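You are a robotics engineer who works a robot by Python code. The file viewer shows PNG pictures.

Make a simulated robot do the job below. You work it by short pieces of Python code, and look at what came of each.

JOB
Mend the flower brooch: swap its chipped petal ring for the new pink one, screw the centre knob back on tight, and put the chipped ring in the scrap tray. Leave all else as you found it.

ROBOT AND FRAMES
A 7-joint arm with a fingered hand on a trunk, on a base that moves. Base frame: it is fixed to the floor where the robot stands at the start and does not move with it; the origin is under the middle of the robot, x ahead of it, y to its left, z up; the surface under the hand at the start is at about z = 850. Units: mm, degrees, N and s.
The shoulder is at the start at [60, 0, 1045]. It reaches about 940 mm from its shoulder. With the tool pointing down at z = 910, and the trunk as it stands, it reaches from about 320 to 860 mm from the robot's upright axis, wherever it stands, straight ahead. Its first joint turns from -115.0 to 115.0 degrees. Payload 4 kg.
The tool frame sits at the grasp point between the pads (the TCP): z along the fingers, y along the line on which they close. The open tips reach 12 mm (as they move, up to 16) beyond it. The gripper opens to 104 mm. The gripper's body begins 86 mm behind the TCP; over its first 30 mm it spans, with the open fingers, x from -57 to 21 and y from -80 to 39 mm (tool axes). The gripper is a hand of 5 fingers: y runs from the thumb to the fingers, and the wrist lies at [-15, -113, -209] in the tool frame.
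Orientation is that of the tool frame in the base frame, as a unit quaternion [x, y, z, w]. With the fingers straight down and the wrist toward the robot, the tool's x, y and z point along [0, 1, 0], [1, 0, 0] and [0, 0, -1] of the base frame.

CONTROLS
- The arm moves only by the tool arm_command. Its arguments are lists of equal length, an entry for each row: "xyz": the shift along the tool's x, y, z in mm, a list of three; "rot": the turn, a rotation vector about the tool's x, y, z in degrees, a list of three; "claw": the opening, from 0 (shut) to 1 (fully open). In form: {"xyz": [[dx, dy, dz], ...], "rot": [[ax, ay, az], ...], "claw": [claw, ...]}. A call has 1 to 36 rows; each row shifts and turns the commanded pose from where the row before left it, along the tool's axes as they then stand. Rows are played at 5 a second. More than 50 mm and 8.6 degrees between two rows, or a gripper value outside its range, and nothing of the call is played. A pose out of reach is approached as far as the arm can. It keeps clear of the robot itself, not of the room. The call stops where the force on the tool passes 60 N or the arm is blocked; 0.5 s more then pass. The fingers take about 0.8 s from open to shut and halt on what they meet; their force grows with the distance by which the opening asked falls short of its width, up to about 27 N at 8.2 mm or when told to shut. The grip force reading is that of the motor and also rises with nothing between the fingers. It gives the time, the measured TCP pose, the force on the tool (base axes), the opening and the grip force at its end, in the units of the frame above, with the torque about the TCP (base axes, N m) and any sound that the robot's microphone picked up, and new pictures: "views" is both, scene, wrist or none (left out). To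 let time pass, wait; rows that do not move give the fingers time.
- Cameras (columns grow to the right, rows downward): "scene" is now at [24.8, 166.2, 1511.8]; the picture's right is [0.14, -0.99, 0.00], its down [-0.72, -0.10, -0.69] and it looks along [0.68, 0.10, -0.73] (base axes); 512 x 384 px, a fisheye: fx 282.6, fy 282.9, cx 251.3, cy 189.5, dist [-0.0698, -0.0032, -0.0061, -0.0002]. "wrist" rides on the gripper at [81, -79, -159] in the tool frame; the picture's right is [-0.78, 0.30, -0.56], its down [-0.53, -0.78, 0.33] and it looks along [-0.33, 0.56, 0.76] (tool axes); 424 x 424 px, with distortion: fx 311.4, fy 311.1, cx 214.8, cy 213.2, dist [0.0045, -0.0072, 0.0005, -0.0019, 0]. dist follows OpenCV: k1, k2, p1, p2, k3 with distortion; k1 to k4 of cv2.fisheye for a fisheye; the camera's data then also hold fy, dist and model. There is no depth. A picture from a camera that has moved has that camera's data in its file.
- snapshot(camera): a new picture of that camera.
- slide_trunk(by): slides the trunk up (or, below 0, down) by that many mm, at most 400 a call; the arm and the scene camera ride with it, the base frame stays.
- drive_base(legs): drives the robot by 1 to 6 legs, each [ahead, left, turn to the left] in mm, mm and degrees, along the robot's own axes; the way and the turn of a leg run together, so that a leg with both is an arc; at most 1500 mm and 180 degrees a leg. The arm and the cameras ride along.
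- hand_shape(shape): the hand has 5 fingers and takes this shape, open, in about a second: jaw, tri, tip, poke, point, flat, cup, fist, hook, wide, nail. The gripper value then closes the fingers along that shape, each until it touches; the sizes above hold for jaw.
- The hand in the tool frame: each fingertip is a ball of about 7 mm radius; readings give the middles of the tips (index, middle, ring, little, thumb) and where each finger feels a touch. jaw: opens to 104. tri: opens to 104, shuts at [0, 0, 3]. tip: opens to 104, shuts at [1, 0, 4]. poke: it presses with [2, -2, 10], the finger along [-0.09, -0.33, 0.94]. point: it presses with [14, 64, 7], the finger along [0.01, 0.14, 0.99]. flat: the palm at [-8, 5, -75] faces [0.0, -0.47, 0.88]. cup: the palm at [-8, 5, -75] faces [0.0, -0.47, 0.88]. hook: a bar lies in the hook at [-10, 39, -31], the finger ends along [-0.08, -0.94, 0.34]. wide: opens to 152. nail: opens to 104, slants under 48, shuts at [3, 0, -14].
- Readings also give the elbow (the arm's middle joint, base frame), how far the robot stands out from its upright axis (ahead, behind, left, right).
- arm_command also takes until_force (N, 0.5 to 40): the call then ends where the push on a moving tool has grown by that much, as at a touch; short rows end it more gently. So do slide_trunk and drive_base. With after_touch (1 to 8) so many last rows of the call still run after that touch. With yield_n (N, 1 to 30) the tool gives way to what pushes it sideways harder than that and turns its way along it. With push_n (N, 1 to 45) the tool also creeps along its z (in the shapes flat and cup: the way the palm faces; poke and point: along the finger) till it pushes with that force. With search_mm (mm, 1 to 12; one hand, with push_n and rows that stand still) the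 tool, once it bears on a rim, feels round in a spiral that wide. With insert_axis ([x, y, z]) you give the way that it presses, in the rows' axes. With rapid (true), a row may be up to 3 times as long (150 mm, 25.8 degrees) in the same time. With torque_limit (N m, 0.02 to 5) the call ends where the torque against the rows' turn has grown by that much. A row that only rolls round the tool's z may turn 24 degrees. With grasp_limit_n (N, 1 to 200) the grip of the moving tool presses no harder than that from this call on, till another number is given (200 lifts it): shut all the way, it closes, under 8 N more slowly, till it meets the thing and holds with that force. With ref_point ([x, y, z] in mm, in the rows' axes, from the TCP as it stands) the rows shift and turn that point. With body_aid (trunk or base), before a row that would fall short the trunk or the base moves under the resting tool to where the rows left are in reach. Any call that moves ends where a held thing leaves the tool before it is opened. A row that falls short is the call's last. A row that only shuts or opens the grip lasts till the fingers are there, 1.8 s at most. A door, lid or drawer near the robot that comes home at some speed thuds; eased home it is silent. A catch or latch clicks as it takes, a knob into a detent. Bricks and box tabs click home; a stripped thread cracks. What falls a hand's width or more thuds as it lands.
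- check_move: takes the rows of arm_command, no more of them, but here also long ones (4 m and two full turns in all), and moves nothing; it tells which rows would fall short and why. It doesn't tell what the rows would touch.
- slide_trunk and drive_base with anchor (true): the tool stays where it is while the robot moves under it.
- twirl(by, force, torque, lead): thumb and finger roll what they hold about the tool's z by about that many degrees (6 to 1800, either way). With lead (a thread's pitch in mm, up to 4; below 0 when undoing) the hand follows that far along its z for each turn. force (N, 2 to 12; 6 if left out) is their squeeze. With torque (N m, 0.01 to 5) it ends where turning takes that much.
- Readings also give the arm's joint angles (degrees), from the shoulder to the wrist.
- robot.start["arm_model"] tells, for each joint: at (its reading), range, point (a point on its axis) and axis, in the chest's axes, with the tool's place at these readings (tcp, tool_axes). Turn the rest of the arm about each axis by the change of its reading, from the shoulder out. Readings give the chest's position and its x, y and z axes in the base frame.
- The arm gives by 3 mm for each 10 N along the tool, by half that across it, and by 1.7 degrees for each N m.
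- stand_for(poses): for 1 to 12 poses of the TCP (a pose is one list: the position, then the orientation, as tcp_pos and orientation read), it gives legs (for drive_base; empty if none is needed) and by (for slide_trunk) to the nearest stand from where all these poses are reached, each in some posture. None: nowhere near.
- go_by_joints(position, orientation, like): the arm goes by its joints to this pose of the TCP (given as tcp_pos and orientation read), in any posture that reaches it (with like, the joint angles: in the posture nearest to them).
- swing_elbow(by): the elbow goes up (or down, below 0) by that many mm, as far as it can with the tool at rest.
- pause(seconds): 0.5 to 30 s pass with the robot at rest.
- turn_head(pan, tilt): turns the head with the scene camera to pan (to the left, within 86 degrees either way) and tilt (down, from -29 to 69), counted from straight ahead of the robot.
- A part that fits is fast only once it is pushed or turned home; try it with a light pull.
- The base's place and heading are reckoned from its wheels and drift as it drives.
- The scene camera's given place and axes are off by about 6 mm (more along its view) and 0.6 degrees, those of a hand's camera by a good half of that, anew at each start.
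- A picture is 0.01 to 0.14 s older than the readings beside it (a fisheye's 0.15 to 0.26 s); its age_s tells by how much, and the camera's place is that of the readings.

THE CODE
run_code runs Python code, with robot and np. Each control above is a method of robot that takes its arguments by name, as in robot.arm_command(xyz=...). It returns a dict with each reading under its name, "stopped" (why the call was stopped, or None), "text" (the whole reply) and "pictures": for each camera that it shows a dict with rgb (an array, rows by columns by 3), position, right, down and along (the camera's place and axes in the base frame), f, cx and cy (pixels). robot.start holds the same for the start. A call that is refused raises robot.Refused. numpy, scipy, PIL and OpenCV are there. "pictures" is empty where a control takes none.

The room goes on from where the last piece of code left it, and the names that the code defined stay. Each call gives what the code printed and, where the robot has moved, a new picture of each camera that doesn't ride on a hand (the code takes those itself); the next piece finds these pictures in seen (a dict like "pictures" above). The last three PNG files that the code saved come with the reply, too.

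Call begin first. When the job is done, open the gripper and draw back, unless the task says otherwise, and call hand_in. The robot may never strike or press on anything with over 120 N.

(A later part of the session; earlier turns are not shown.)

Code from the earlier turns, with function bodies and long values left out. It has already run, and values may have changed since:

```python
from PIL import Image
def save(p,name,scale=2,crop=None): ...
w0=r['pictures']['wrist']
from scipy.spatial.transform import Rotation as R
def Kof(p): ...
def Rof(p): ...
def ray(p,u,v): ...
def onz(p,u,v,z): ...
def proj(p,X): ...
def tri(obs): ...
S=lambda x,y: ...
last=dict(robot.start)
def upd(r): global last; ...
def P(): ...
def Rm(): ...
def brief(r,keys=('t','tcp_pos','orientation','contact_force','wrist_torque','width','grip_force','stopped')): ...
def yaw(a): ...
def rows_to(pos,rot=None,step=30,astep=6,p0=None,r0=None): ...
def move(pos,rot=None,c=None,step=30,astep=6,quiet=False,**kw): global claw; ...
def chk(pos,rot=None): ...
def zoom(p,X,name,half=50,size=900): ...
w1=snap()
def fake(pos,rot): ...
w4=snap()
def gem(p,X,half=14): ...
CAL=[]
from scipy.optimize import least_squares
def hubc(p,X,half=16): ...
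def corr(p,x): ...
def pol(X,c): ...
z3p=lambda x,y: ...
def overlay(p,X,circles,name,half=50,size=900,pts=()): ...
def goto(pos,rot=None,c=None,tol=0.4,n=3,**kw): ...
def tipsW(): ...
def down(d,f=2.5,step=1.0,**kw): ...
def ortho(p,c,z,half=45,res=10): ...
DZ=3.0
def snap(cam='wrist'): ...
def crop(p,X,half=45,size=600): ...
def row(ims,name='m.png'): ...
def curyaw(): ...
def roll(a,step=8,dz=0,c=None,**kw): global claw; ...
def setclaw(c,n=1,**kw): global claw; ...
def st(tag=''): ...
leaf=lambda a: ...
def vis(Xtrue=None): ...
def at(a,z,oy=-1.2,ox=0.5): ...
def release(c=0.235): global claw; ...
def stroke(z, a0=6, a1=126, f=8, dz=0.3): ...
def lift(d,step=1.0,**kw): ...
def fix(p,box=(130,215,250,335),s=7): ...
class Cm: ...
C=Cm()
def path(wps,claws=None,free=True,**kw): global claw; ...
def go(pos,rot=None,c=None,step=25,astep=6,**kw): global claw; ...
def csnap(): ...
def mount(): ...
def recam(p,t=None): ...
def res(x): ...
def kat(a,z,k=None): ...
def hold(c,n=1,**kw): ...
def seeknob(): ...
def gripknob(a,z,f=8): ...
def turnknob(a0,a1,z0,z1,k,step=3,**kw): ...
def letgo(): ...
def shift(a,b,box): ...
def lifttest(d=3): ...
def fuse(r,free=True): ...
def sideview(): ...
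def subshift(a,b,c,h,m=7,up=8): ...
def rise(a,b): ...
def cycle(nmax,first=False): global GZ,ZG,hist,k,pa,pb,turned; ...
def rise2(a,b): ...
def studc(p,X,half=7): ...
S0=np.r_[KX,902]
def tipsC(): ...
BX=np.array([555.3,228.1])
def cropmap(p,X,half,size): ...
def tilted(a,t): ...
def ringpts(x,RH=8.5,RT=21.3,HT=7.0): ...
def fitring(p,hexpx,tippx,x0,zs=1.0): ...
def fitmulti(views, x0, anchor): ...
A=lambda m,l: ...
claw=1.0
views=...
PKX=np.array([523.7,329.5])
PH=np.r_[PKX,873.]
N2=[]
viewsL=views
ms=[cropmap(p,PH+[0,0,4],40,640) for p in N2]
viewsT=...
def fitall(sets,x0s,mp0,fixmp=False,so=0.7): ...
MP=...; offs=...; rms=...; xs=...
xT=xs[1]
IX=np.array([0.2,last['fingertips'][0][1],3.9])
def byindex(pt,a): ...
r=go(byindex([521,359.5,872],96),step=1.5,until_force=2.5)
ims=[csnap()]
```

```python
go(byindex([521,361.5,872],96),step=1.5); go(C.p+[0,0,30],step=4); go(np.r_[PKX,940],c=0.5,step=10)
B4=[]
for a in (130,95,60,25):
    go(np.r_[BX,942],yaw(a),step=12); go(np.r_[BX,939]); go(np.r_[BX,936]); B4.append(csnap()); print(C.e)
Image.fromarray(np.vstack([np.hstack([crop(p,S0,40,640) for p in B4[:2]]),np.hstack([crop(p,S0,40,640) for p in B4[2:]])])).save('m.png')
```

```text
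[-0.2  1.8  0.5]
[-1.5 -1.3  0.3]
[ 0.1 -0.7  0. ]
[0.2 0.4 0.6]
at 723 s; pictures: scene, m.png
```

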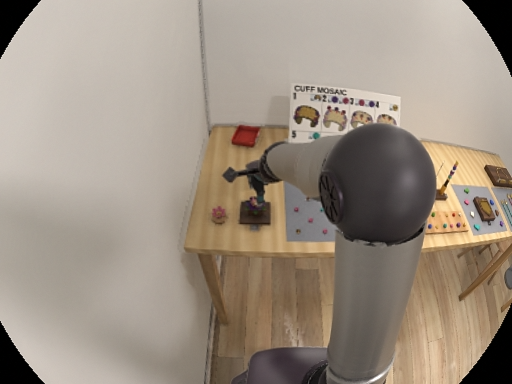

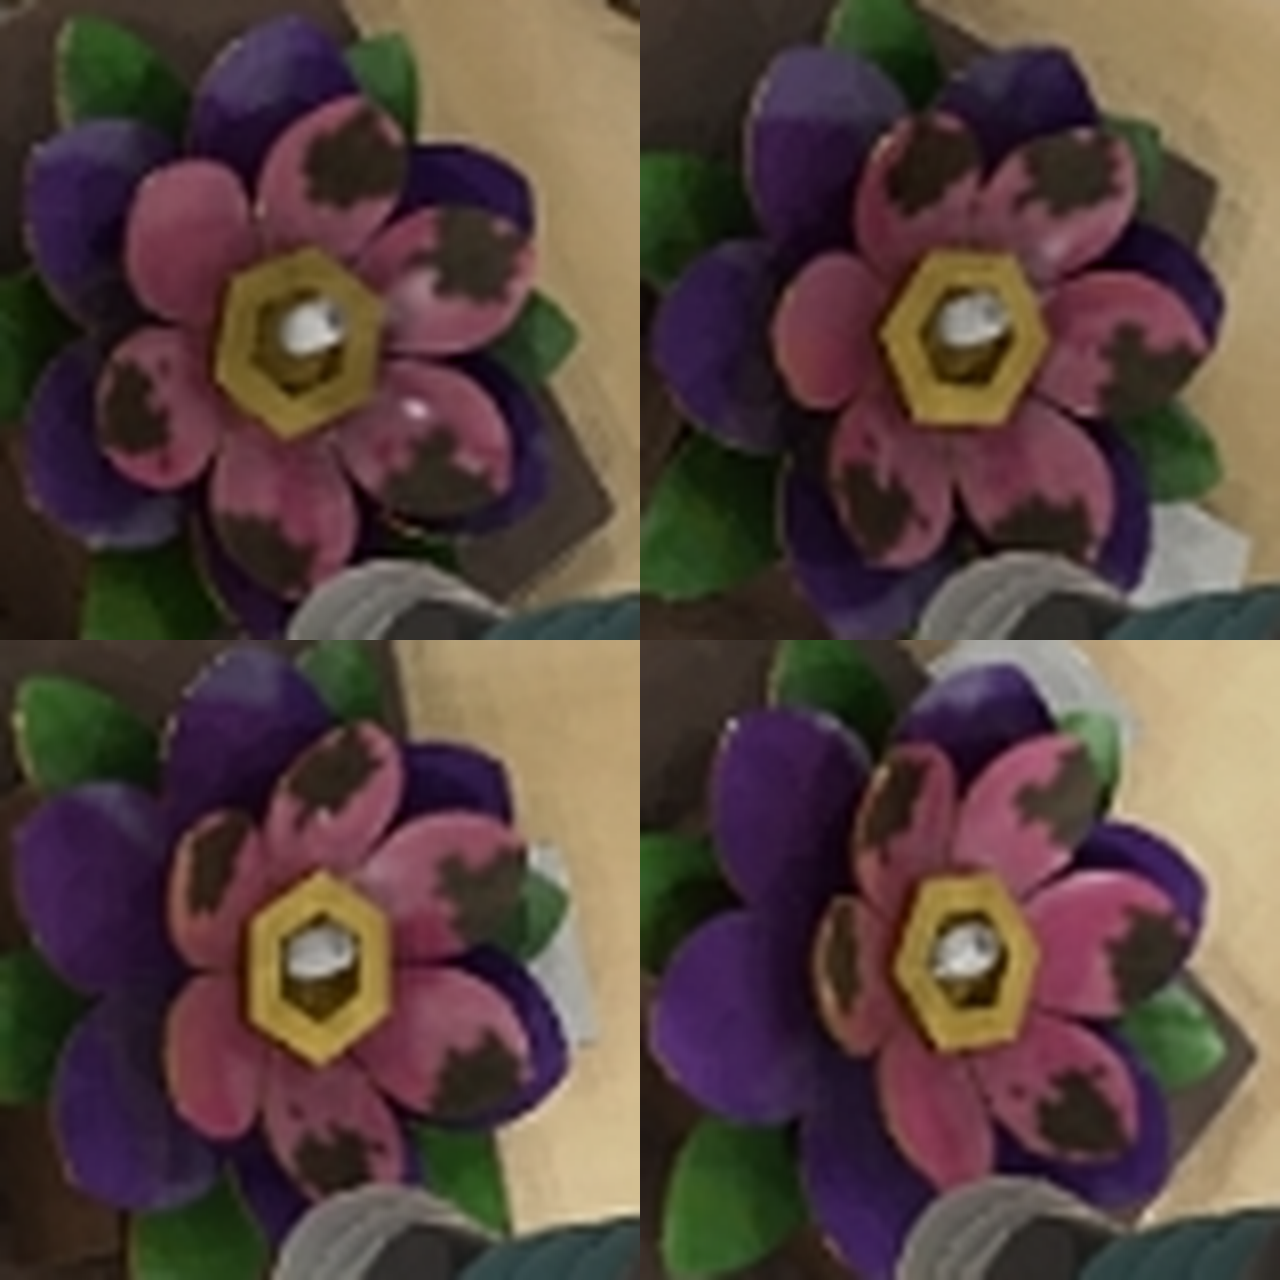

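```python
ms=[cropmap(p,S0,40,640) for p in B4]
viewsC=[(B4[0],A(ms[0],[(308,247),(386,295),(375,393),(288,441),(215,387),(226,292)]),A(ms[0],[(362,94),(536,240),(495,505),(118,455),(155,170)]),None),
(B4[1],A(ms[1],[(285,250),(372,252),(410,338),(365,427),(272,425),(240,337)]),A(ms[1],[(288,112),(482,138),(567,352),(245,565),(133,330)]),None),
(B4[2],A(ms[2],[(322,228),(393,280),(390,378),(320,428),(247,375),(250,277)]),A(ms[2],[(372,82),(528,210),(515,455),(190,478),(222,172)]),None),
(B4[3],A(ms[3],[(285,238),(358,232),(402,318),(375,405),(295,416),(255,328)]),A(ms[3],[(278,102),(440,100),(550,290),(483,520),(175,305)]),None)]
_,xs,offs,rms=fitall([viewsC],[np.array([555.7,226.3,901,29.7,9.8,9])],MP,True); xC=xs[0]; print(xC,offs,rms)
print('stud',tri([(B4[0],*ms[0](331,316)),(B4[1],*ms[1](347,312)),(B4[2],*ms[2](338,303)),(B4[3],*ms[3](340,303))]))
def ringR(x): return R.from_rotvec(np.radians([x[4],x[5],0]))*R.from_euler('z',x[3],degrees=True)
def notch(x,k): a=np.radians(30+60*k); return x[:3]+ringR(x).apply([23.3*np.cos(a),23.3*np.sin(a),3.6])
for k in range(6): print(k,notch(xC,k),pol(notch(xC,k),BX))
```

```text
[555.27 226.22 900.19  29.04   9.89   6.76] [[-0.31 -0.74 -0.53]
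 [ 0.24  0.18  0.23]
 [-0.35  0.54 -0.13]
 [ 0.44 -0.09  0.37]] 1.446620044139193
stud (array([554.55, 227.56, 904.47]), [1.23, 0.26, 0.72, 0.89])
0 [567.8  245.41 905.73] r 21.4 ang 54.2 z 905.7
1 [544.67 245.56 908.53] r 20.4 ang 121.3 z 908.5
2 [532.56 225.75 906.51] r 22.9 ang -174.1 z 906.5
3 [543.59 205.8  901.69] r 25.2 ang -117.7 z 901.7
4 [566.72 205.65 898.9 ] r 25.2 ang -63.0 z 898.9
5 [578.82 225.46 900.92] r 23.7 ang -6.4 z 900.9
at 723 s; pictures: none, as the robot has not moved
```

```python
def hexfit(p,x,half=17):
    # centroid of the gold hub -> xy at the fitted hub height
    return onz(p,*hubc(p,x[:3],half),x[2])
print([hexfit(p,xC)[:2] for p in B4])
n0,n2=notch(xC,0),notch(xC,2); mid=(n0+n2)[:2]/2
RG=tilted(29.2,-1.9)
go(np.r_[mid,936],RG,c=0.30,step=5); go(np.r_[mid,930],step=3); go(np.r_[mid,924],step=3); print(C.e); st()
p=csnap(); h=hexfit(p,xC); print('hub',h)
hh,tt=ringpts(xC,*MP)
mm=overlay(p,xC[:3]+[0,0,4],[],'z.png',50,pts=[(q,(0,255,0)) for q in list(hh)+list(tt)]+[(n0,(0,255,255)),(n2,(0,255,255))])
```

```text
[array([554.79, 224.76]), array([555.49, 226.47]), array([554.59, 226.82]), array([555.71, 226.26])]
[ 0.42 -1.28 -1.4 ]
 t 725.6 p [550.6 234.3 922.6] yaw 29.2 F [0.4, -0.6, -0.1] T [-0.02, 0.0, 0.0] w 31.9 g 0.1 tips [-0.5, 22.4, 4.2] [0.1, -23.7, 3.2] touch []  
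hub [554.62 226.54 900.19]
at 726 s; pictures: scene, z.png
```

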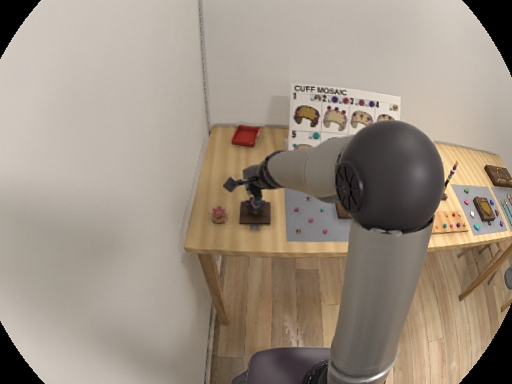

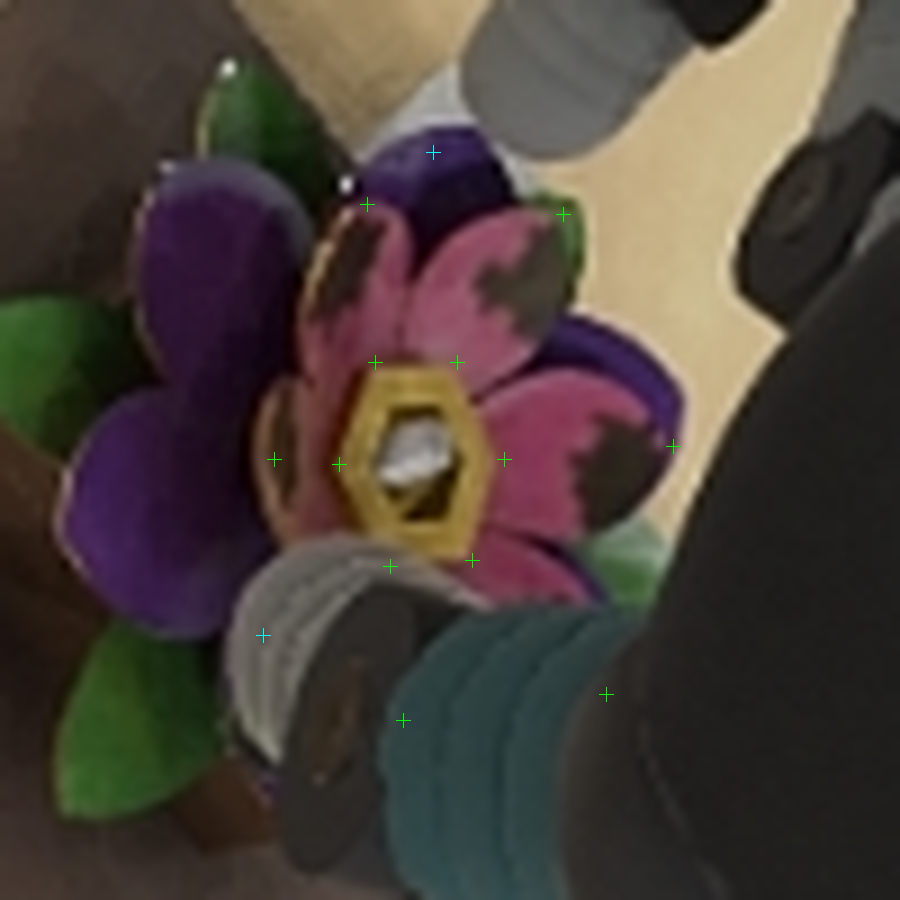

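```python
mid2=mid+0.7*(h[:2]-xC[:2])
ims=[]
ok=True
for z in (916,913,910.6):
    r=go(np.r_[mid2,z],step=1,until_force=2.5); st(str(z)); print(C.e)
    if r['stopped'] or any(last.get('touch') or []): ok=False;break
ims.append(csnap())
if ok:
    for c in (0.265,0.23,0.195):
        hold(c,3,grasp_limit_n=2); st(str(c)); ims.append(csnap())
row([fix(q,(150,225,260,335),4) for q in ims])
```

```text
916 t 727.6 p [548.5 236.3 915.1] yaw 29.2 F [0.2, 0.0, -1.4] T [0.0, 0.0, 0.04] w 31.9 g 0.0 tips [-0.5, 22.4, 4.2] [0.1, -23.7, 3.2] touch []  
[-1.22  0.49 -0.9 ]
913 t 728.6 p [550.7 234.4 914.2] yaw 29.1 F [0.3, -0.5, 0.0] T [-0.02, 0.01, -0.02] w 31.9 g 0.0 tips [-0.5, 22.4, 4.2] [0.1, -23.7, 3.2] touch []  
[ 0.98 -1.41  1.2 ]
910.6 t 729.7 p [547.9 236.3 910.4] yaw 29.2 F [0.2, -0.1, 1.1] T [0.0, 0.0, -0.01] w 31.9 g 0.0 tips [-0.5, 22.4, 4.2] [0.1, -23.7, 3.2] touch []  
[-1.82  0.49 -0.2 ]
0.265 t 730.7 p [548.4 235.8 910.8] yaw 29.2 F [0.3, 0.1, 0.1] T [-0.03, -0.04, -0.03] w 28.5 g 0.0 tips [-0.3, 20.6, 3.9] [-0.1, -22.4, 3.4] touch []  
0.23 t 732.2 p [548.4 235.8 910.9] yaw 29.2 F [-1.1, -0.1, 0.9] T [0.0, 0.0, 0.02] w 24.7 g 2.5 tips [1.4, 19.0, 4.2] [-0.1, -20.1, 2.7] touch [[-0.3, 13.1, 3.6], [0.3, -13.0, 2.9]]  
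0.195 t 733.0 p [548.4 235.9 910.9] yaw 29.2 F [-0.3, -0.7, 0.5] T [-0.07, 0.0, -0.05] w 24.1 g 2.3 tips [-0.1, 18.8, 4.4] [-0.7, -18.7, 2.9] touch [[0.5, 13.9, 4.0], [0.1, -12.4, 3.1]]
at 733 s; pictures: scene, m.png
```

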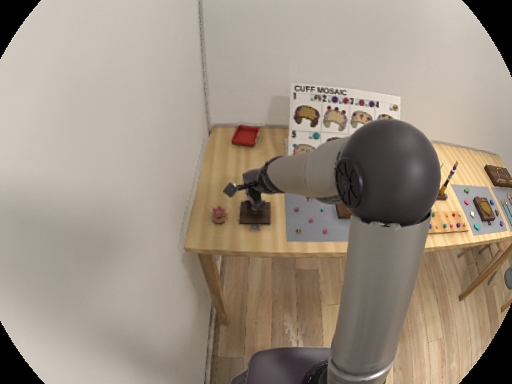

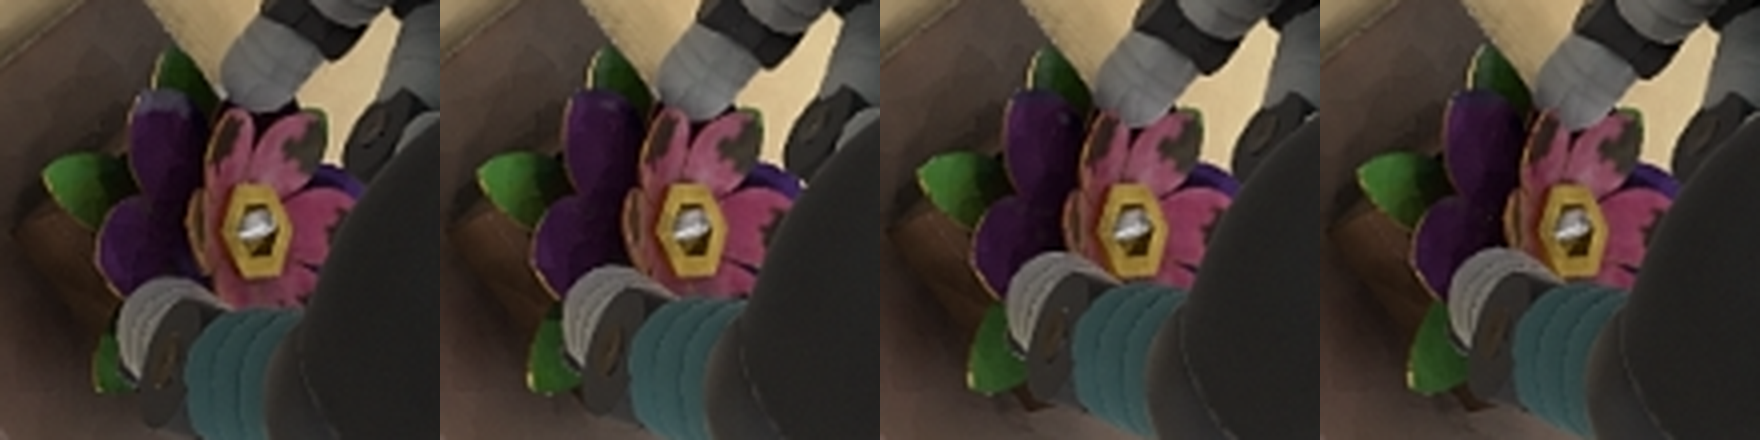

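```python
ims=[]
dirs=np.array([np.cos(np.radians(122)),np.sin(np.radians(122)),0])
for d,s in ((3,0.2),(4,0.5),(5,0),(10,0)):
    r=go(C.p+[0,0,d]+s*dirs,step=0.6,free=False); st(); ims.append(csnap())
    if r['stopped']: break
row([fix(q,(140,225,260,345),4) for q in ims])
```

```text
t 734.5 p [550.1 236.7 912.5] yaw 29.2 F [0.2, 0.1, 0.5] T [0.03, 0.01, 0.02] w 24.0 g 2.0 tips [-0.1, 18.8, 4.4] [-0.7, -18.7, 2.9] touch [[0.4, 12.9, 3.5], [-0.1, -13.2, 3.2]]  
 t 736.1 p [548.7 236.4 917. ] yaw 29.2 F [-0.6, -0.1, -0.9] T [0.01, 0.01, 0.01] w 24.0 g 1.9 tips [-0.1, 18.8, 4.4] [-0.7, -18.7, 2.9] touch [[0.0, 12.3, 3.9], [1.1, -13.8, 2.9]]  
 t 738.0 p [548.7 236.2 921.8] yaw 29.1 F [0.9, -0.6, -0.6] T [0.01, -0.02, 0.0] w 24.0 g 2.0 tips [-0.1, 18.8, 4.4] [-0.7, -18.7, 2.9] touch [[0.3, 13.1, 3.9], [-0.5, -12.7, 2.7]]  
 t 741.8 p [548.9 237.3 932.8] yaw 29.1 F [-0.3, 0.5, 0.2] T [0.03, 0.01, 0.05] w 24.0 g 1.8 tips [-0.1, 18.8, 4.4] [-0.7, -18.7, 2.9] touch [[-0.1, 13.3, 3.9], [0.0, -12.6, 2.6]]
at 742 s; pictures: scene, m.png
```

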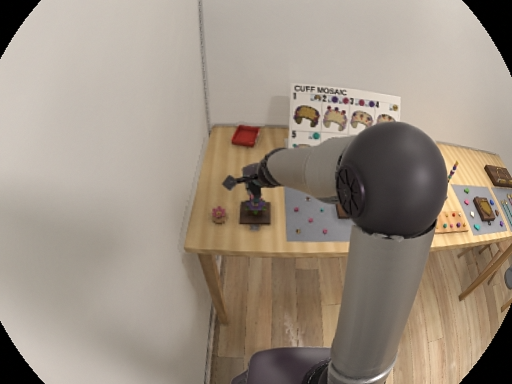

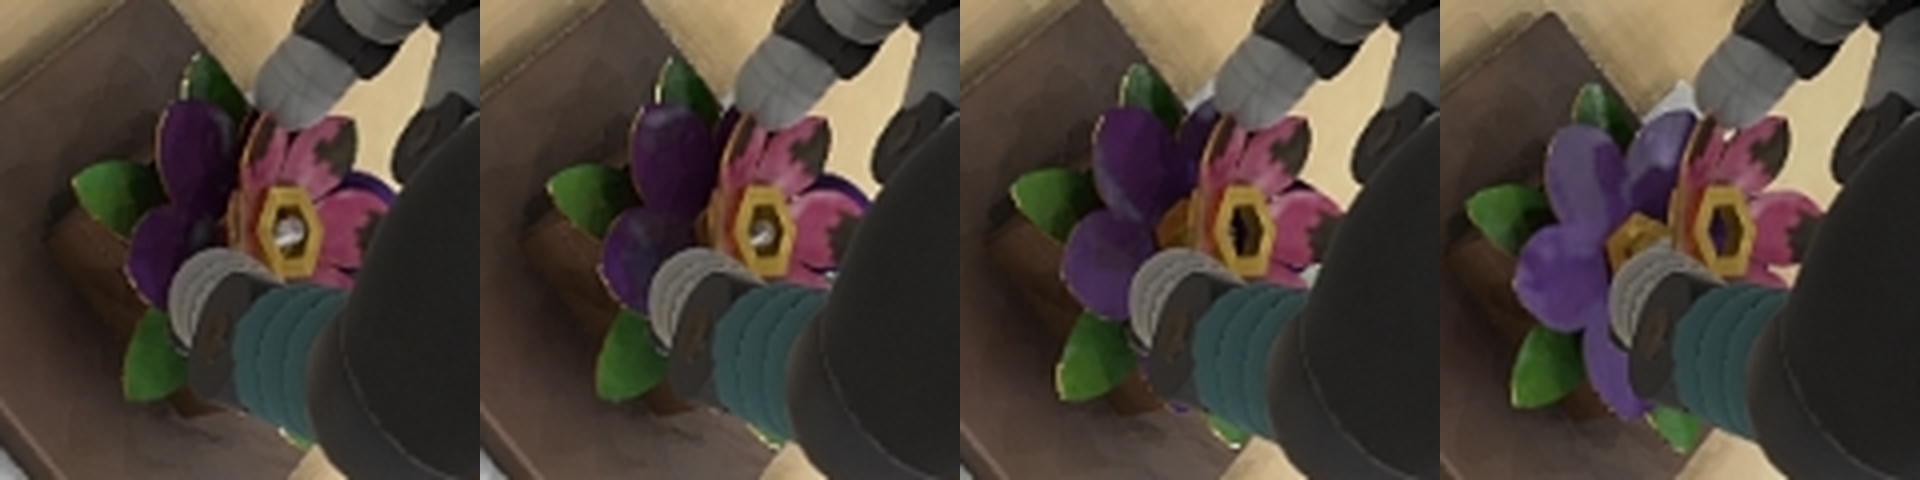

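```python
def fixz(p): 
    q=dict(p); q['position']=np.array(p['position'])+[0,0,DZ]; return q
row([fix(w1,(115,0,220,95),6),fix(w4,(230,40,335,135),6),fix(CAL[1],(190,5,295,100),6)])
print(onz(fixz(w1),168,44,865),onz(fixz(w4),278,88,865))
r=robot.stand_for(poses=[[915,310,890]+list(yaw(20).as_quat())]); print(r['text'])
for a in (0,20):
    xyz,rots=rows_to([915,310,890],yaw(a),60,10); print(robot.check_move(xyz=xyz,rot=rots,claw=[claw]*len(xyz))['text'])
```

```text
[914.23 313.8  865.  ] [915.12 313.25 865.  ]
legs: [[225.0, 75.0, 0.0]]
by: 0.0
would fall short: row 6, 7 (row 6: joint 4 at its end (1 is at the shoulder); short by 43.0 mm and 3.0 degrees; no clear posture reaches the last pose from here; it does with the base 200.0 mm ahead and 0.0 to the left; with body_aid the robot looks for a place from which the rows are in reach)
fingertips at the last pose, as now bent (base frame): [[934.0, 309.0, 888.0], [910.0, 300.0, 943.0], [908.0, 284.0, 951.0], [907.0, 273.0, 957.0], [896.0, 309.0, 889.0]]
would fall short: row 6, 7 (row 6: joint 4 at its end (1 is at the shoulder); short by 44.0 mm and 1.0 degrees; no clear posture reaches the last pose from here; it does with the base 200.0 mm ahead and 0.0 to the left; with body_aid the robot looks for a place from which the rows are in reach)
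fingertips at the last pose, as now bent (base frame): [[932.0, 316.0, 888.0], [914.0, 299.0, 943.0], [917.0, 284.0, 951.0], [920.0, 273.0, 957.0], [897.0, 303.0, 889.0]]
at 742 s; pictures: scene, m.png
```

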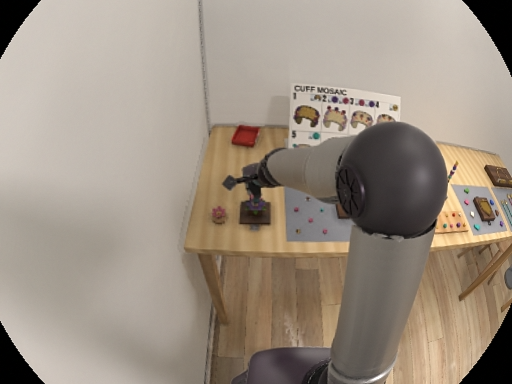

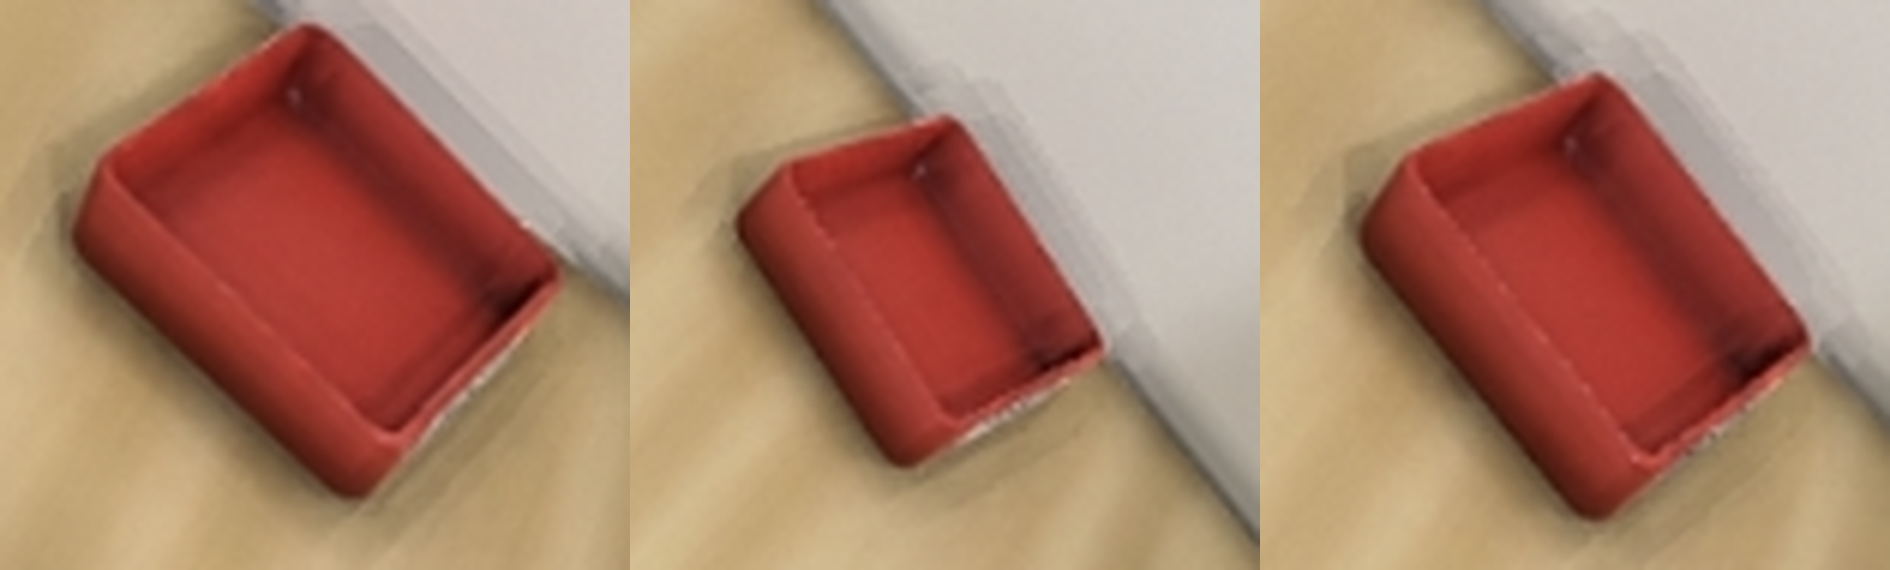

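```python
f=lambda box,x,y:(box[0]+(x+.5)/6-.5,box[1]+(y+.5)/6-.5)
b1,b2,b3=(115,0),(230,40),(190,5)
TR=[]
for a,b,c in [((105,165),(158,165),(155,158)),((308,25),(317,115),(340,75)),((560,272),(473,345),(548,340)),((392,438),(320,425),(385,465))]:
    X,e=tri([(fixz(w1),*f(b1,*a)),(fixz(w4),*f(b2,*b)),(fixz(CAL[1]),*f(b3,*c))]); TR.append(X); print(X,e)
TC=np.mean(TR,0); print(TC)
for t in (15,20,25,30):
    xyz,rots=rows_to([TC[0]-3,TC[1]+8,872],tilted(20,-t),60,10); print(t,robot.check_move(xyz=xyz,rot=rots,claw=[claw]*len(xyz))['text'])
```

```text
[869.64 359.21 880.3 ] [0.46, 0.39, 0.56]
[974.3  350.96 875.1 ] [0.77, 0.68, 0.39]
[968.93 266.2  874.36] [0.32, 0.22, 0.51]
[873.44 277.36 870.4 ] [0.1, 0.25, 0.2]
[921.58 313.43 875.04]
15 would fall short: row 6, 7 (row 6: joint 4 at its end (1 is at the shoulder); short by 3.0 mm and 0.0 degrees; no clear posture reaches the last pose from here; it does with the base 200.0 mm ahead and 0.0 to the left; with body_aid the robot looks for a place from which the rows are in reach)
fingertips at the last pose, as now bent (base frame): [[937.0, 327.0, 875.0], [905.0, 306.0, 922.0], [907.0, 290.0, 929.0], [908.0, 279.0, 935.0], [902.0, 315.0, 866.0]]
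20 would fall short: row 7 (row 7: joint 4 at its end (1 is at the shoulder); short by 43.0 mm and 2.0 degrees; no clear posture reaches the last pose from here; it does with the base 100.0 mm ahead and 0.0 to the left; with body_aid the robot looks for a place from which the rows are in reach)
fingertips at the last pose, as now bent (base frame): [[936.0, 327.0, 877.0], [901.0, 305.0, 921.0], [902.0, 288.0, 928.0], [903.0, 277.0, 933.0], [903.0, 315.0, 865.0]]
25 would fall short: row 7 (row 7: joint 4 at its end (1 is at the shoulder); short by 28.0 mm and 2.0 degrees; no clear posture reaches the last pose from here; it does with the base 100.0 mm ahead and 0.0 to the left; with body_aid the robot looks for a place from which the rows are in reach)
fingertips at the last pose, as now bent (base frame): [[936.0, 327.0, 879.0], [898.0, 304.0, 919.0], [898.0, 287.0, 925.0], [899.0, 275.0, 930.0], [904.0, 315.0, 863.0]]
30 would fall short: row 7 (row 7: joint 4 at its end (1 is at the shoulder); short by 15.0 mm and 1.0 degrees; no clear posture reaches the last pose from here; it does with the base 100.0 mm ahead and 0.0 to the left; with body_aid the robot looks for a place from which the rows are in reach)
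fingertips at the last pose, as now bent (base frame): [[936.0, 327.0, 880.0], [894.0, 302.0, 916.0], [894.0, 285.0, 922.0], [894.0, 274.0, 927.0], [904.0, 316.0, 862.0]]
at 742 s; pictures: scene
```

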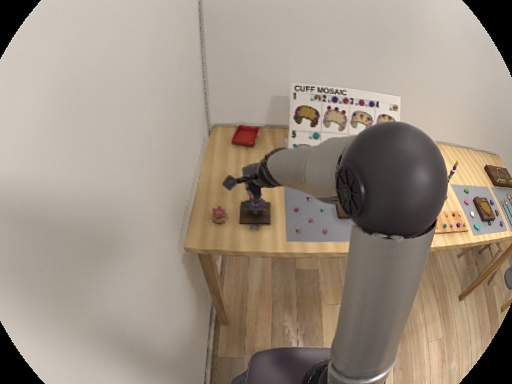

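```python
go([560,262,940],step=6); st()
r=upd(robot.drive_base(legs=[[120,0,0]])); st(); print(r['robot x, y, heading'],r['stands out'])
C.p=P();C.r=Rm();C.n=1
save(csnap(),'w.png',2)
for t in (0,8,14):
    xyz,rots=rows_to([TC[0]-3,TC[1]+8,872],tilted(25,-t),60,10); print(t,robot.check_move(xyz=xyz,rot=rots,claw=[claw]*len(xyz))['text'][:200])
```

```text
t 743.3 p [560.6 262.1 941.2] yaw 29.2 F [-0.5, 0.3, 0.9] T [-0.01, 0.01, 0.01] w 24.0 g 2.4 tips [-0.1, 18.8, 4.4] [-0.7, -18.7, 2.9] touch [[0.2, 13.1, 4.4], [0.2, -12.5, 2.4]]  
 t 744.4 p [686.1 260.9 939.4] yaw 29.2 F [0.7, 0.4, -0.6] T [0.03, 0.04, 0.03] w 24.0 g 2.0 tips [-0.1, 18.8, 4.4] [-0.7, -18.7, 2.9] touch [[0.0, 13.3, 4.0], [-0.5, -13.2, 3.2]]  
[123.5, -3.2, -0.1] [612.0, 276.0, 300.0, 276.0]
0 every row is in reach
fingertips at the last pose, as now bent (base frame): [[934.0, 330.0, 870.0], [917.0, 312.0, 925.0], [922.0, 297.0, 933.0], [926.0, 286.0, 939.0], [900.0, 314.0, 871.0]]
8 every row is in reach
fingertips at the last pose, as now bent (base frame): [[935.0, 330.0, 872.0], [911.0, 309.0, 924.0], [915.0, 293.0, 931.0], [918.0, 283.0, 937.0], [900.0, 314.0, 868.0]]
14 every row is in reach
fingertips at the last pose, as now bent (base frame): [[935.0, 330.0, 875.0], [906.0, 307.0, 922.0], [909.0, 291.0, 930.0], [912.0, 280.0, 935.0], [901.0, 315.0, 866.0]]
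at 744 s; pictures: scene, w.png
```

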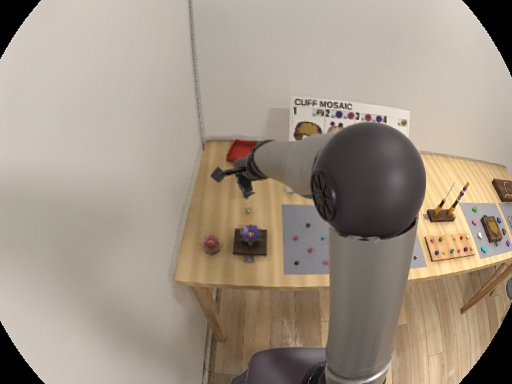

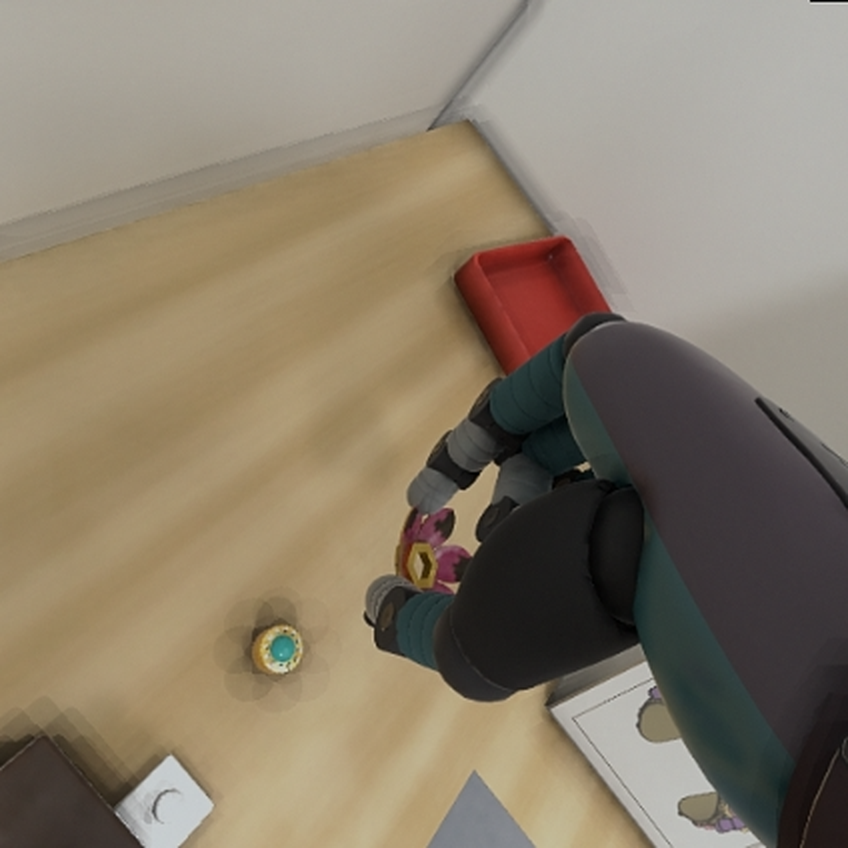

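```python
print('poster corner',tri([(w0,305,5),(seen['scene'],291,96)]))
go([800,305,940],tilted(20,-5),step=15); 
r=go([912,320,925],step=10,until_force=6); st(); print(last['elbow'])
p=csnap(); save(p,'w.png',2)
overlay(p,TC,[],'z.png',110,pts=[(q,(0,255,0)) for q in TR])
```

```text
poster corner (array([ 957.09,  151.44, 1097.55]), [2.87, 2.87])
 t 752.6 p [911.8 321.2 924.2] yaw 20.2 F [-0.1, 0.9, 0.0] T [0.03, -0.02, -0.01] w 24.0 g 2.3 tips [-0.1, 18.8, 4.4] [-0.7, -18.7, 2.9] touch [[0.2, 13.2, 3.6], [0.5, -13.6, 3.0]]  
[460.4, 159.1, 1189.1]
at 753 s; pictures: scene, w.png, z.png
```

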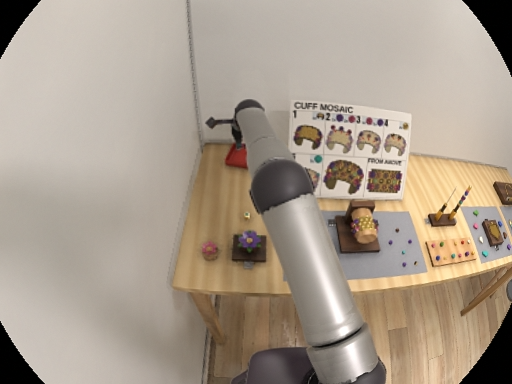

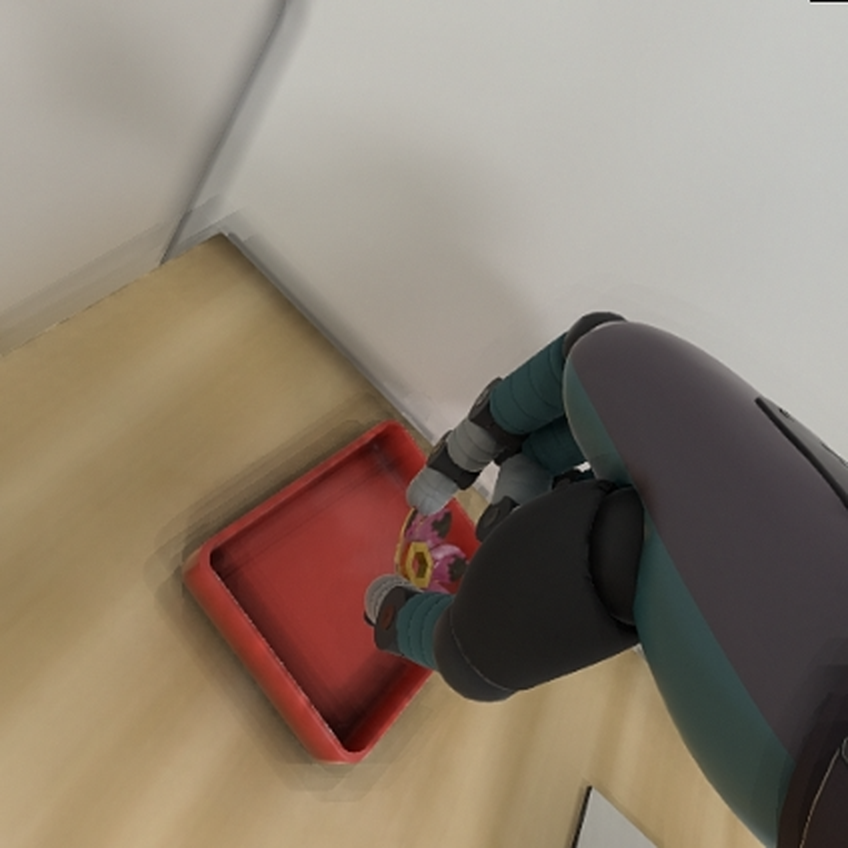

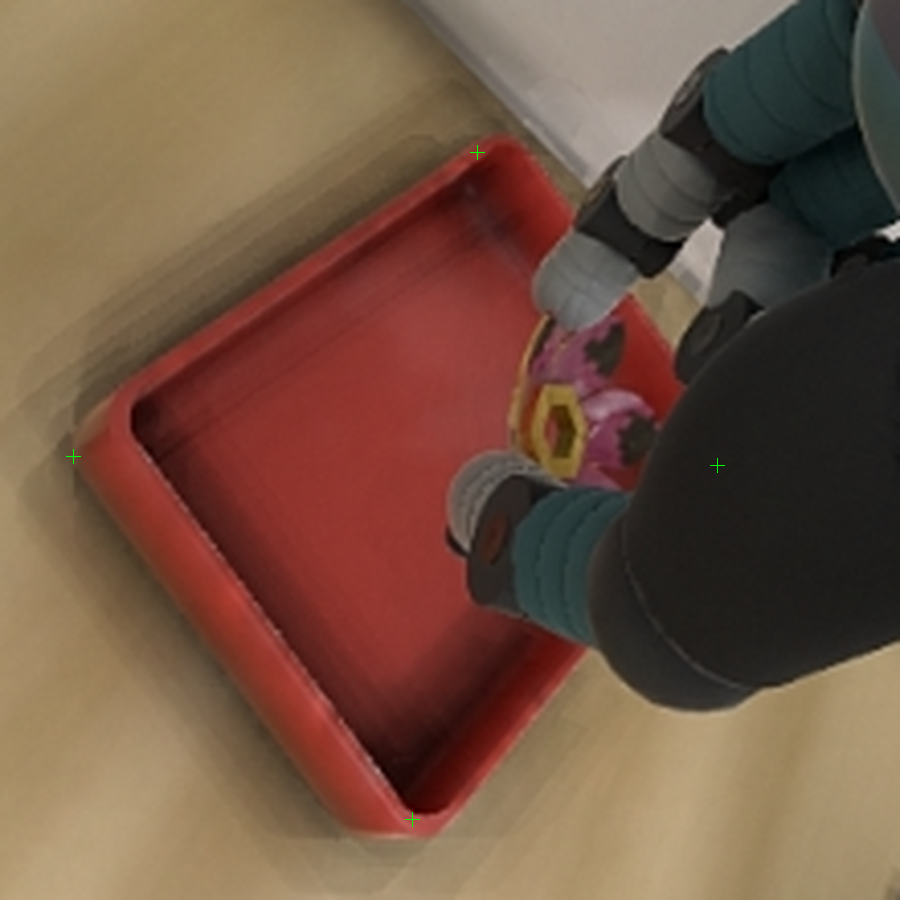

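```python
mm=cropmap(p,TC,110,900)
cs=[onz(p,*mm(*q),874) for q in [(118,403),(500,140),(425,830)]]; print(cs)
tc=(cs[1]+cs[2])/2; print(tc)
T=np.r_[tc[:2]+[-6,7],900]
go(T,step=6); r=go(np.r_[T[:2],871],step=1.5,until_force=2.5); st(); pa=csnap()
row([fix(pa,(110,170,290,350),4)])
```

```text
[array([882.68, 360.61, 874.  ]), array([982.46, 349.46, 874.  ]), array([872.43, 276.05, 874.  ])]
[927.44 312.75 874.  ]
 t 758.7 p [921.3 319.1 870.2] yaw 20.3 F [-0.2, -0.4, 0.2] T [-0.05, 0.03, 0.02] w 24.0 g 2.4 tips [-0.1, 18.8, 4.4] [-0.7, -18.7, 2.9] touch [[0.2, 13.7, 3.9], [0.0, -13.9, 3.3]]
at 759 s; pictures: scene, m.png
```

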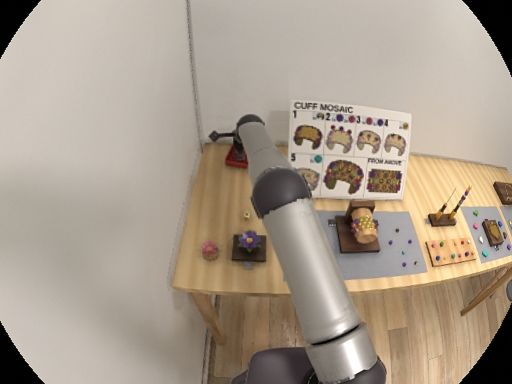

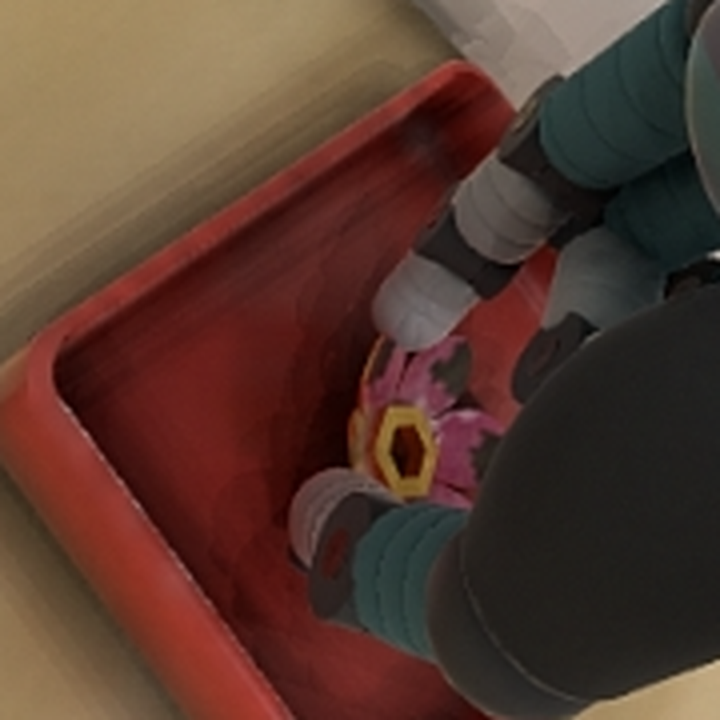

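```python
go(C.p-[0,0,1.5],step=0.75,until_force=2.5)
for c in (0.25,0.29,0.34): hold(c,2)
st(); go(C.p+[0,0,60],step=6); st()
go([850,290,945],tilted(20,-3),step=15); pa=csnap()
save(pa,'w.png',2)
```

```text
t 761.9 p [921.5 318.9 870.4] yaw 20.3 F [0.1, 0.7, -0.2] T [-0.02, 0.01, 0.02] w 37.5 g 0.0 tips [-0.3, 23.6, 2.6] [0.3, -26.8, 3.0] touch []  
 t 764.4 p [920.4 319.6 929.7] yaw 20.2 F [0.6, -0.3, -0.1] T [0.03, -0.01, 0.0] w 37.5 g 0.0 tips [-0.3, 23.6, 2.6] [0.3, -26.8, 3.0] touch []
at 766 s; pictures: scene, w.png
```

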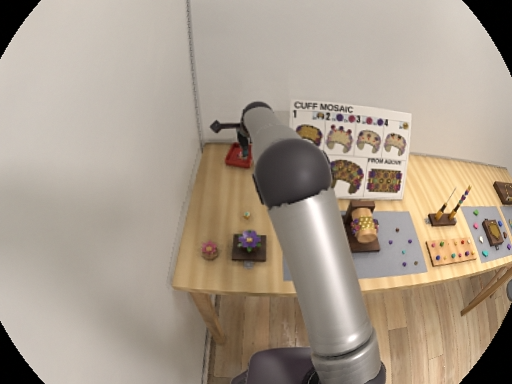

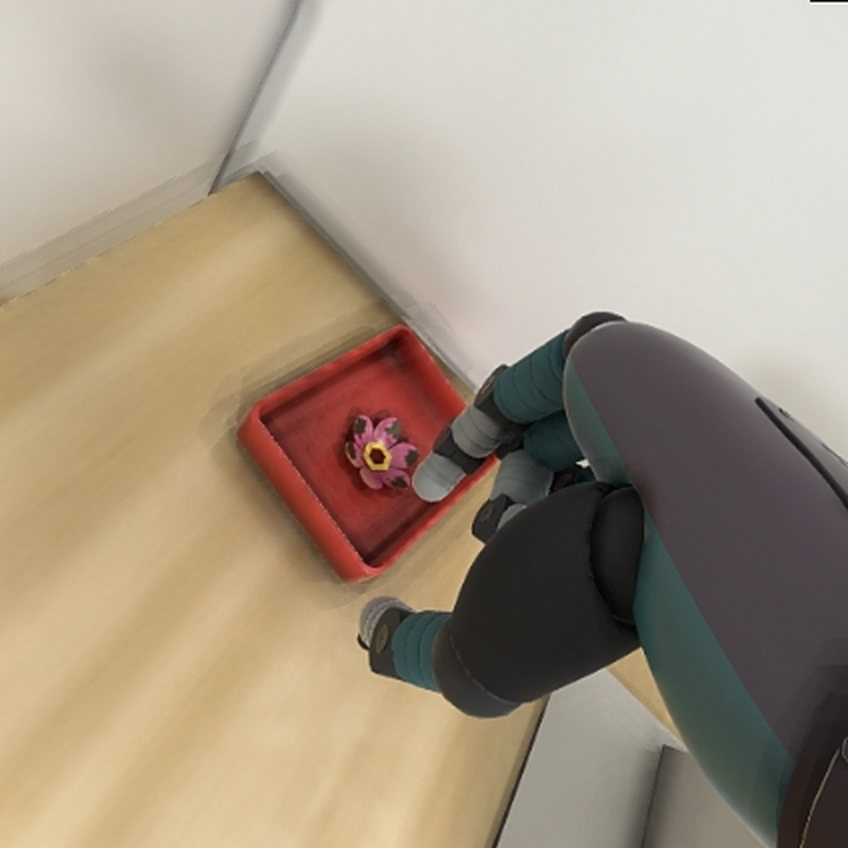

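```python
go([690,240,970],yaw(40),step=25)
r=upd(robot.drive_base(legs=[[-120,0,0]])); print(r['robot x, y, heading'],r['stopped'])
C.p=P();C.r=Rm();C.n=1
go([560,230,960],yaw(40),c=0.5)
B5=[]
for a in (25,60,95,130):
    go(np.r_[BX,942],yaw(a),step=12); go(np.r_[BX,939]); go(np.r_[BX,936]); B5.append(csnap()); print(C.e)
Image.fromarray(np.vstack([np.hstack([crop(p,S0-[0,0,4],48,640) for p in B5[:2]]),np.hstack([crop(p,S0-[0,0,4],48,640) for p in B5[2:]])])).save('m.png')
```

```text
[1.3, 3.0, 0.0] None
[-0.7  1.1  0.8]
[0.1 0.8 0. ]
[ 1.  -0.9 -0.2]
[-0.3  0.3  0.5]
at 783 s; pictures: scene, m.png
```

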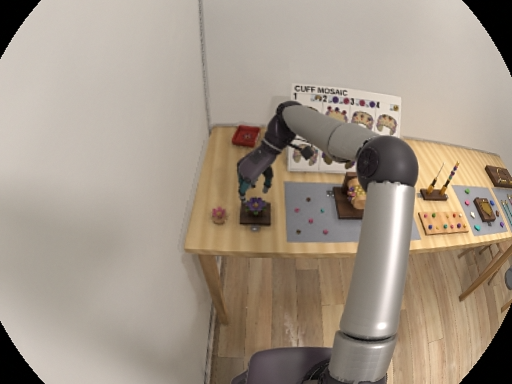

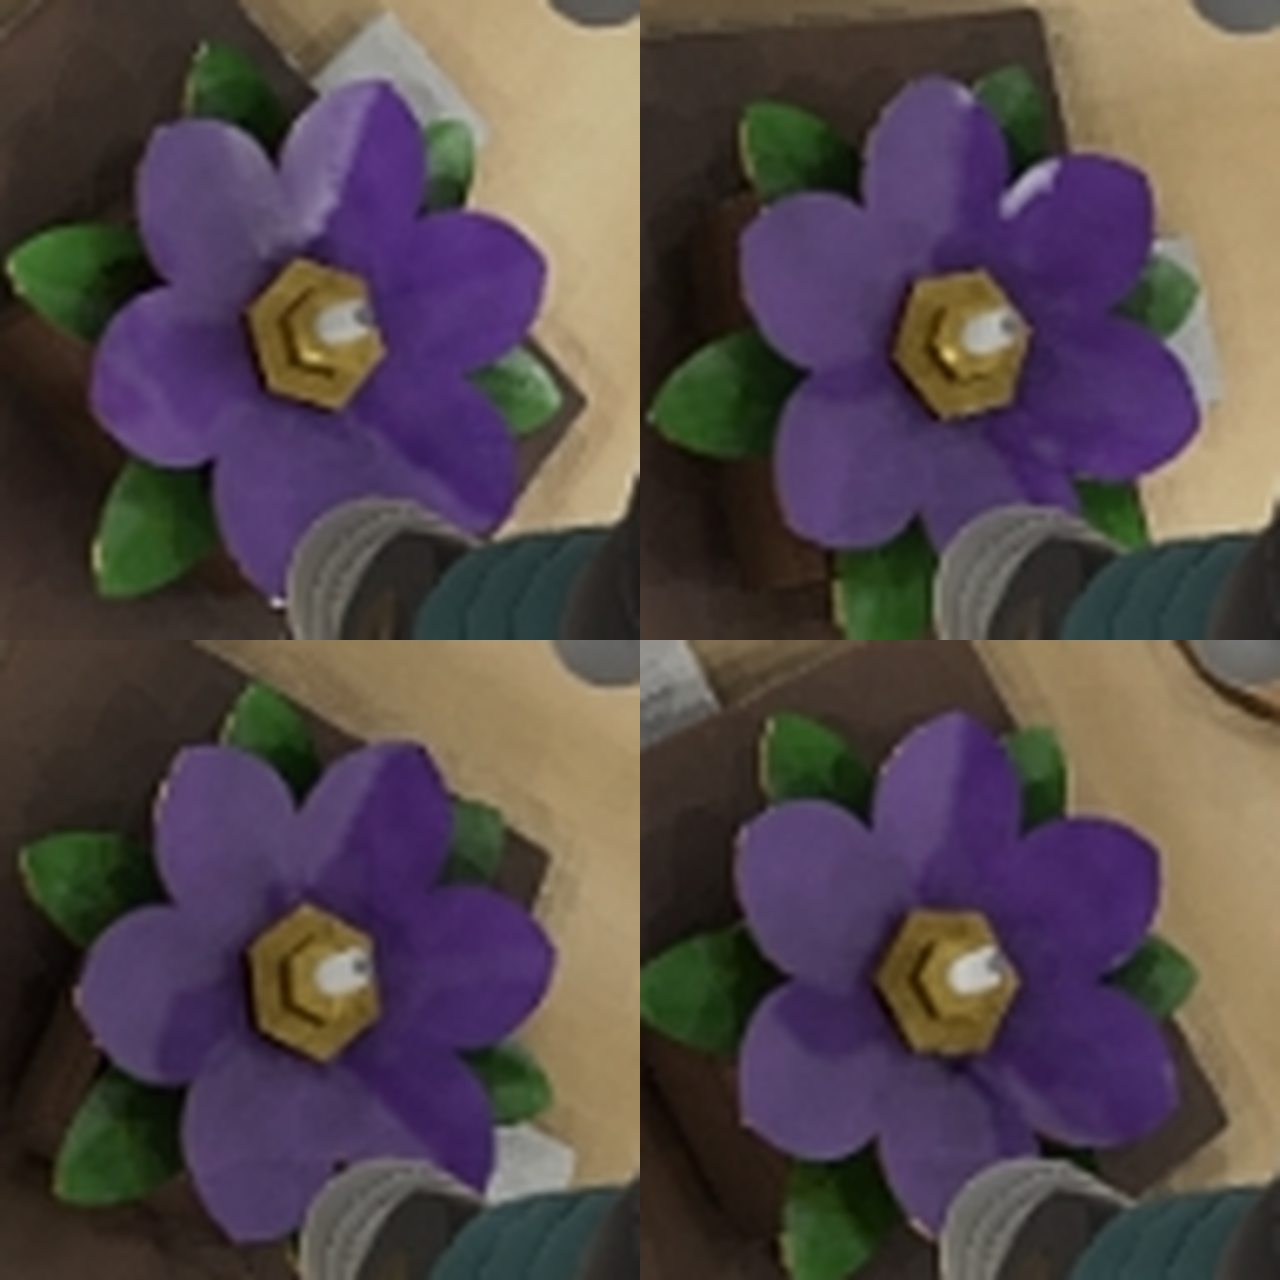

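```python
ms=[cropmap(p,S0-[0,0,4],48,640) for p in B5]
viewsP=[(B5[0],A(ms[0],[(292,258),(358,272),(387,346),(338,412),(268,395),(245,318)]),[],None),
(B5[1],A(ms[1],[(273,275),(343,268),(390,335),(368,412),(298,420),(253,350)]),[],None),
(B5[2],A(ms[2],[(308,262),(372,300),(381,382),(327,423),(258,385),(248,303)]),[],None),
(B5[3],A(ms[3],[(268,268),(342,268),(380,343),(348,415),(273,415),(235,338)]),[],None)]
_,xs,offs,rms=fitall([viewsP],[np.array([555,227.5,896,9,0,0])],MP,True); xP=xs[0]; print(xP,offs,rms)
SX,e=tri([(B5[0],*ms[0](362,316)),(B5[1],*ms[1](367,326)),(B5[2],*ms[2](359,326)),(B5[3],*ms[3](352,325))]); print('stud',SX,e)
for i,l in enumerate([[(205,40),(8,266),(108,595),(560,405),(462,122)],[(108,105),(8,417),(558,285),(378,66)],[(250,42),(20,218),(60,555),(550,463),(497,172)],[(132,75),(555,335),(410,88)]]):
    print([pol(onz(B5[i],*ms[i](*q),892.6),xP[:2]+offs[i][:2]) for q in l])
```

```text
[555.18 225.72 895.69   5.79  -1.68   1.69] [[-1.1   0.14 -0.46]
 [ 0.13 -0.33  0.06]
 [ 0.12  0.27  0.12]
 [ 0.39 -0.09  0.22]] 1.0301740697282338
stud [555.29 225.9  905.1 ] [0.74, 0.52, 0.29, 0.3]
['r 34.5 ang 70.2 z 892.6', 'r 34.0 ang 129.5 z 892.6', 'r 33.9 ang -170.7 z 892.6', 'r 33.8 ang -51.6 z 892.6', 'r 33.5 ang 10.5 z 892.6']
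['r 34.2 ang 128.4 z 892.6', 'r 34.0 ang -171.8 z 892.6', 'r 34.2 ang 8.9 z 892.6', 'r 34.0 ang 68.6 z 892.6']
['r 34.3 ang 130.4 z 892.6', 'r 34.2 ang -170.5 z 892.6', 'r 33.9 ang -111.8 z 892.6', 'r 33.7 ang 8.8 z 892.6', 'r 33.6 ang 69.4 z 892.6']
['r 34.2 ang -171.0 z 892.6', 'r 34.1 ang 68.9 z 892.6', 'r 34.2 ang 128.1 z 892.6']
at 783 s; pictures: none, as the robot has not moved
```

```python
BX=np.array([555.25,225.8]); PKX=PKX+[0.3,-1.8]; PH=np.r_[PKX,873.3]
go(np.r_[BX,950],yaw(125)); go(np.r_[PKX,950],c=0.5,step=15)
N3=[]
for a in (130,55,96):
    go(np.r_[PKX,915],yaw(a),step=10); go(np.r_[PKX,912]); go(np.r_[PKX,909]); N3.append(csnap()); print(C.e)
print(tri([(p,*hubc(p,PH,15)) for p in N3]))
row([crop(p,PH+[0,0,3],40,640) for p in N3])
```

```text
[-0.4 -0.1  0.9]
[-0.2 -1.   0.4]
[ 0.6 -0.7  0.9]
(array([524.88, 328.93, 872.72]), [0.32, 0.23, 0.51])
at 796 s; pictures: scene, m.png
```

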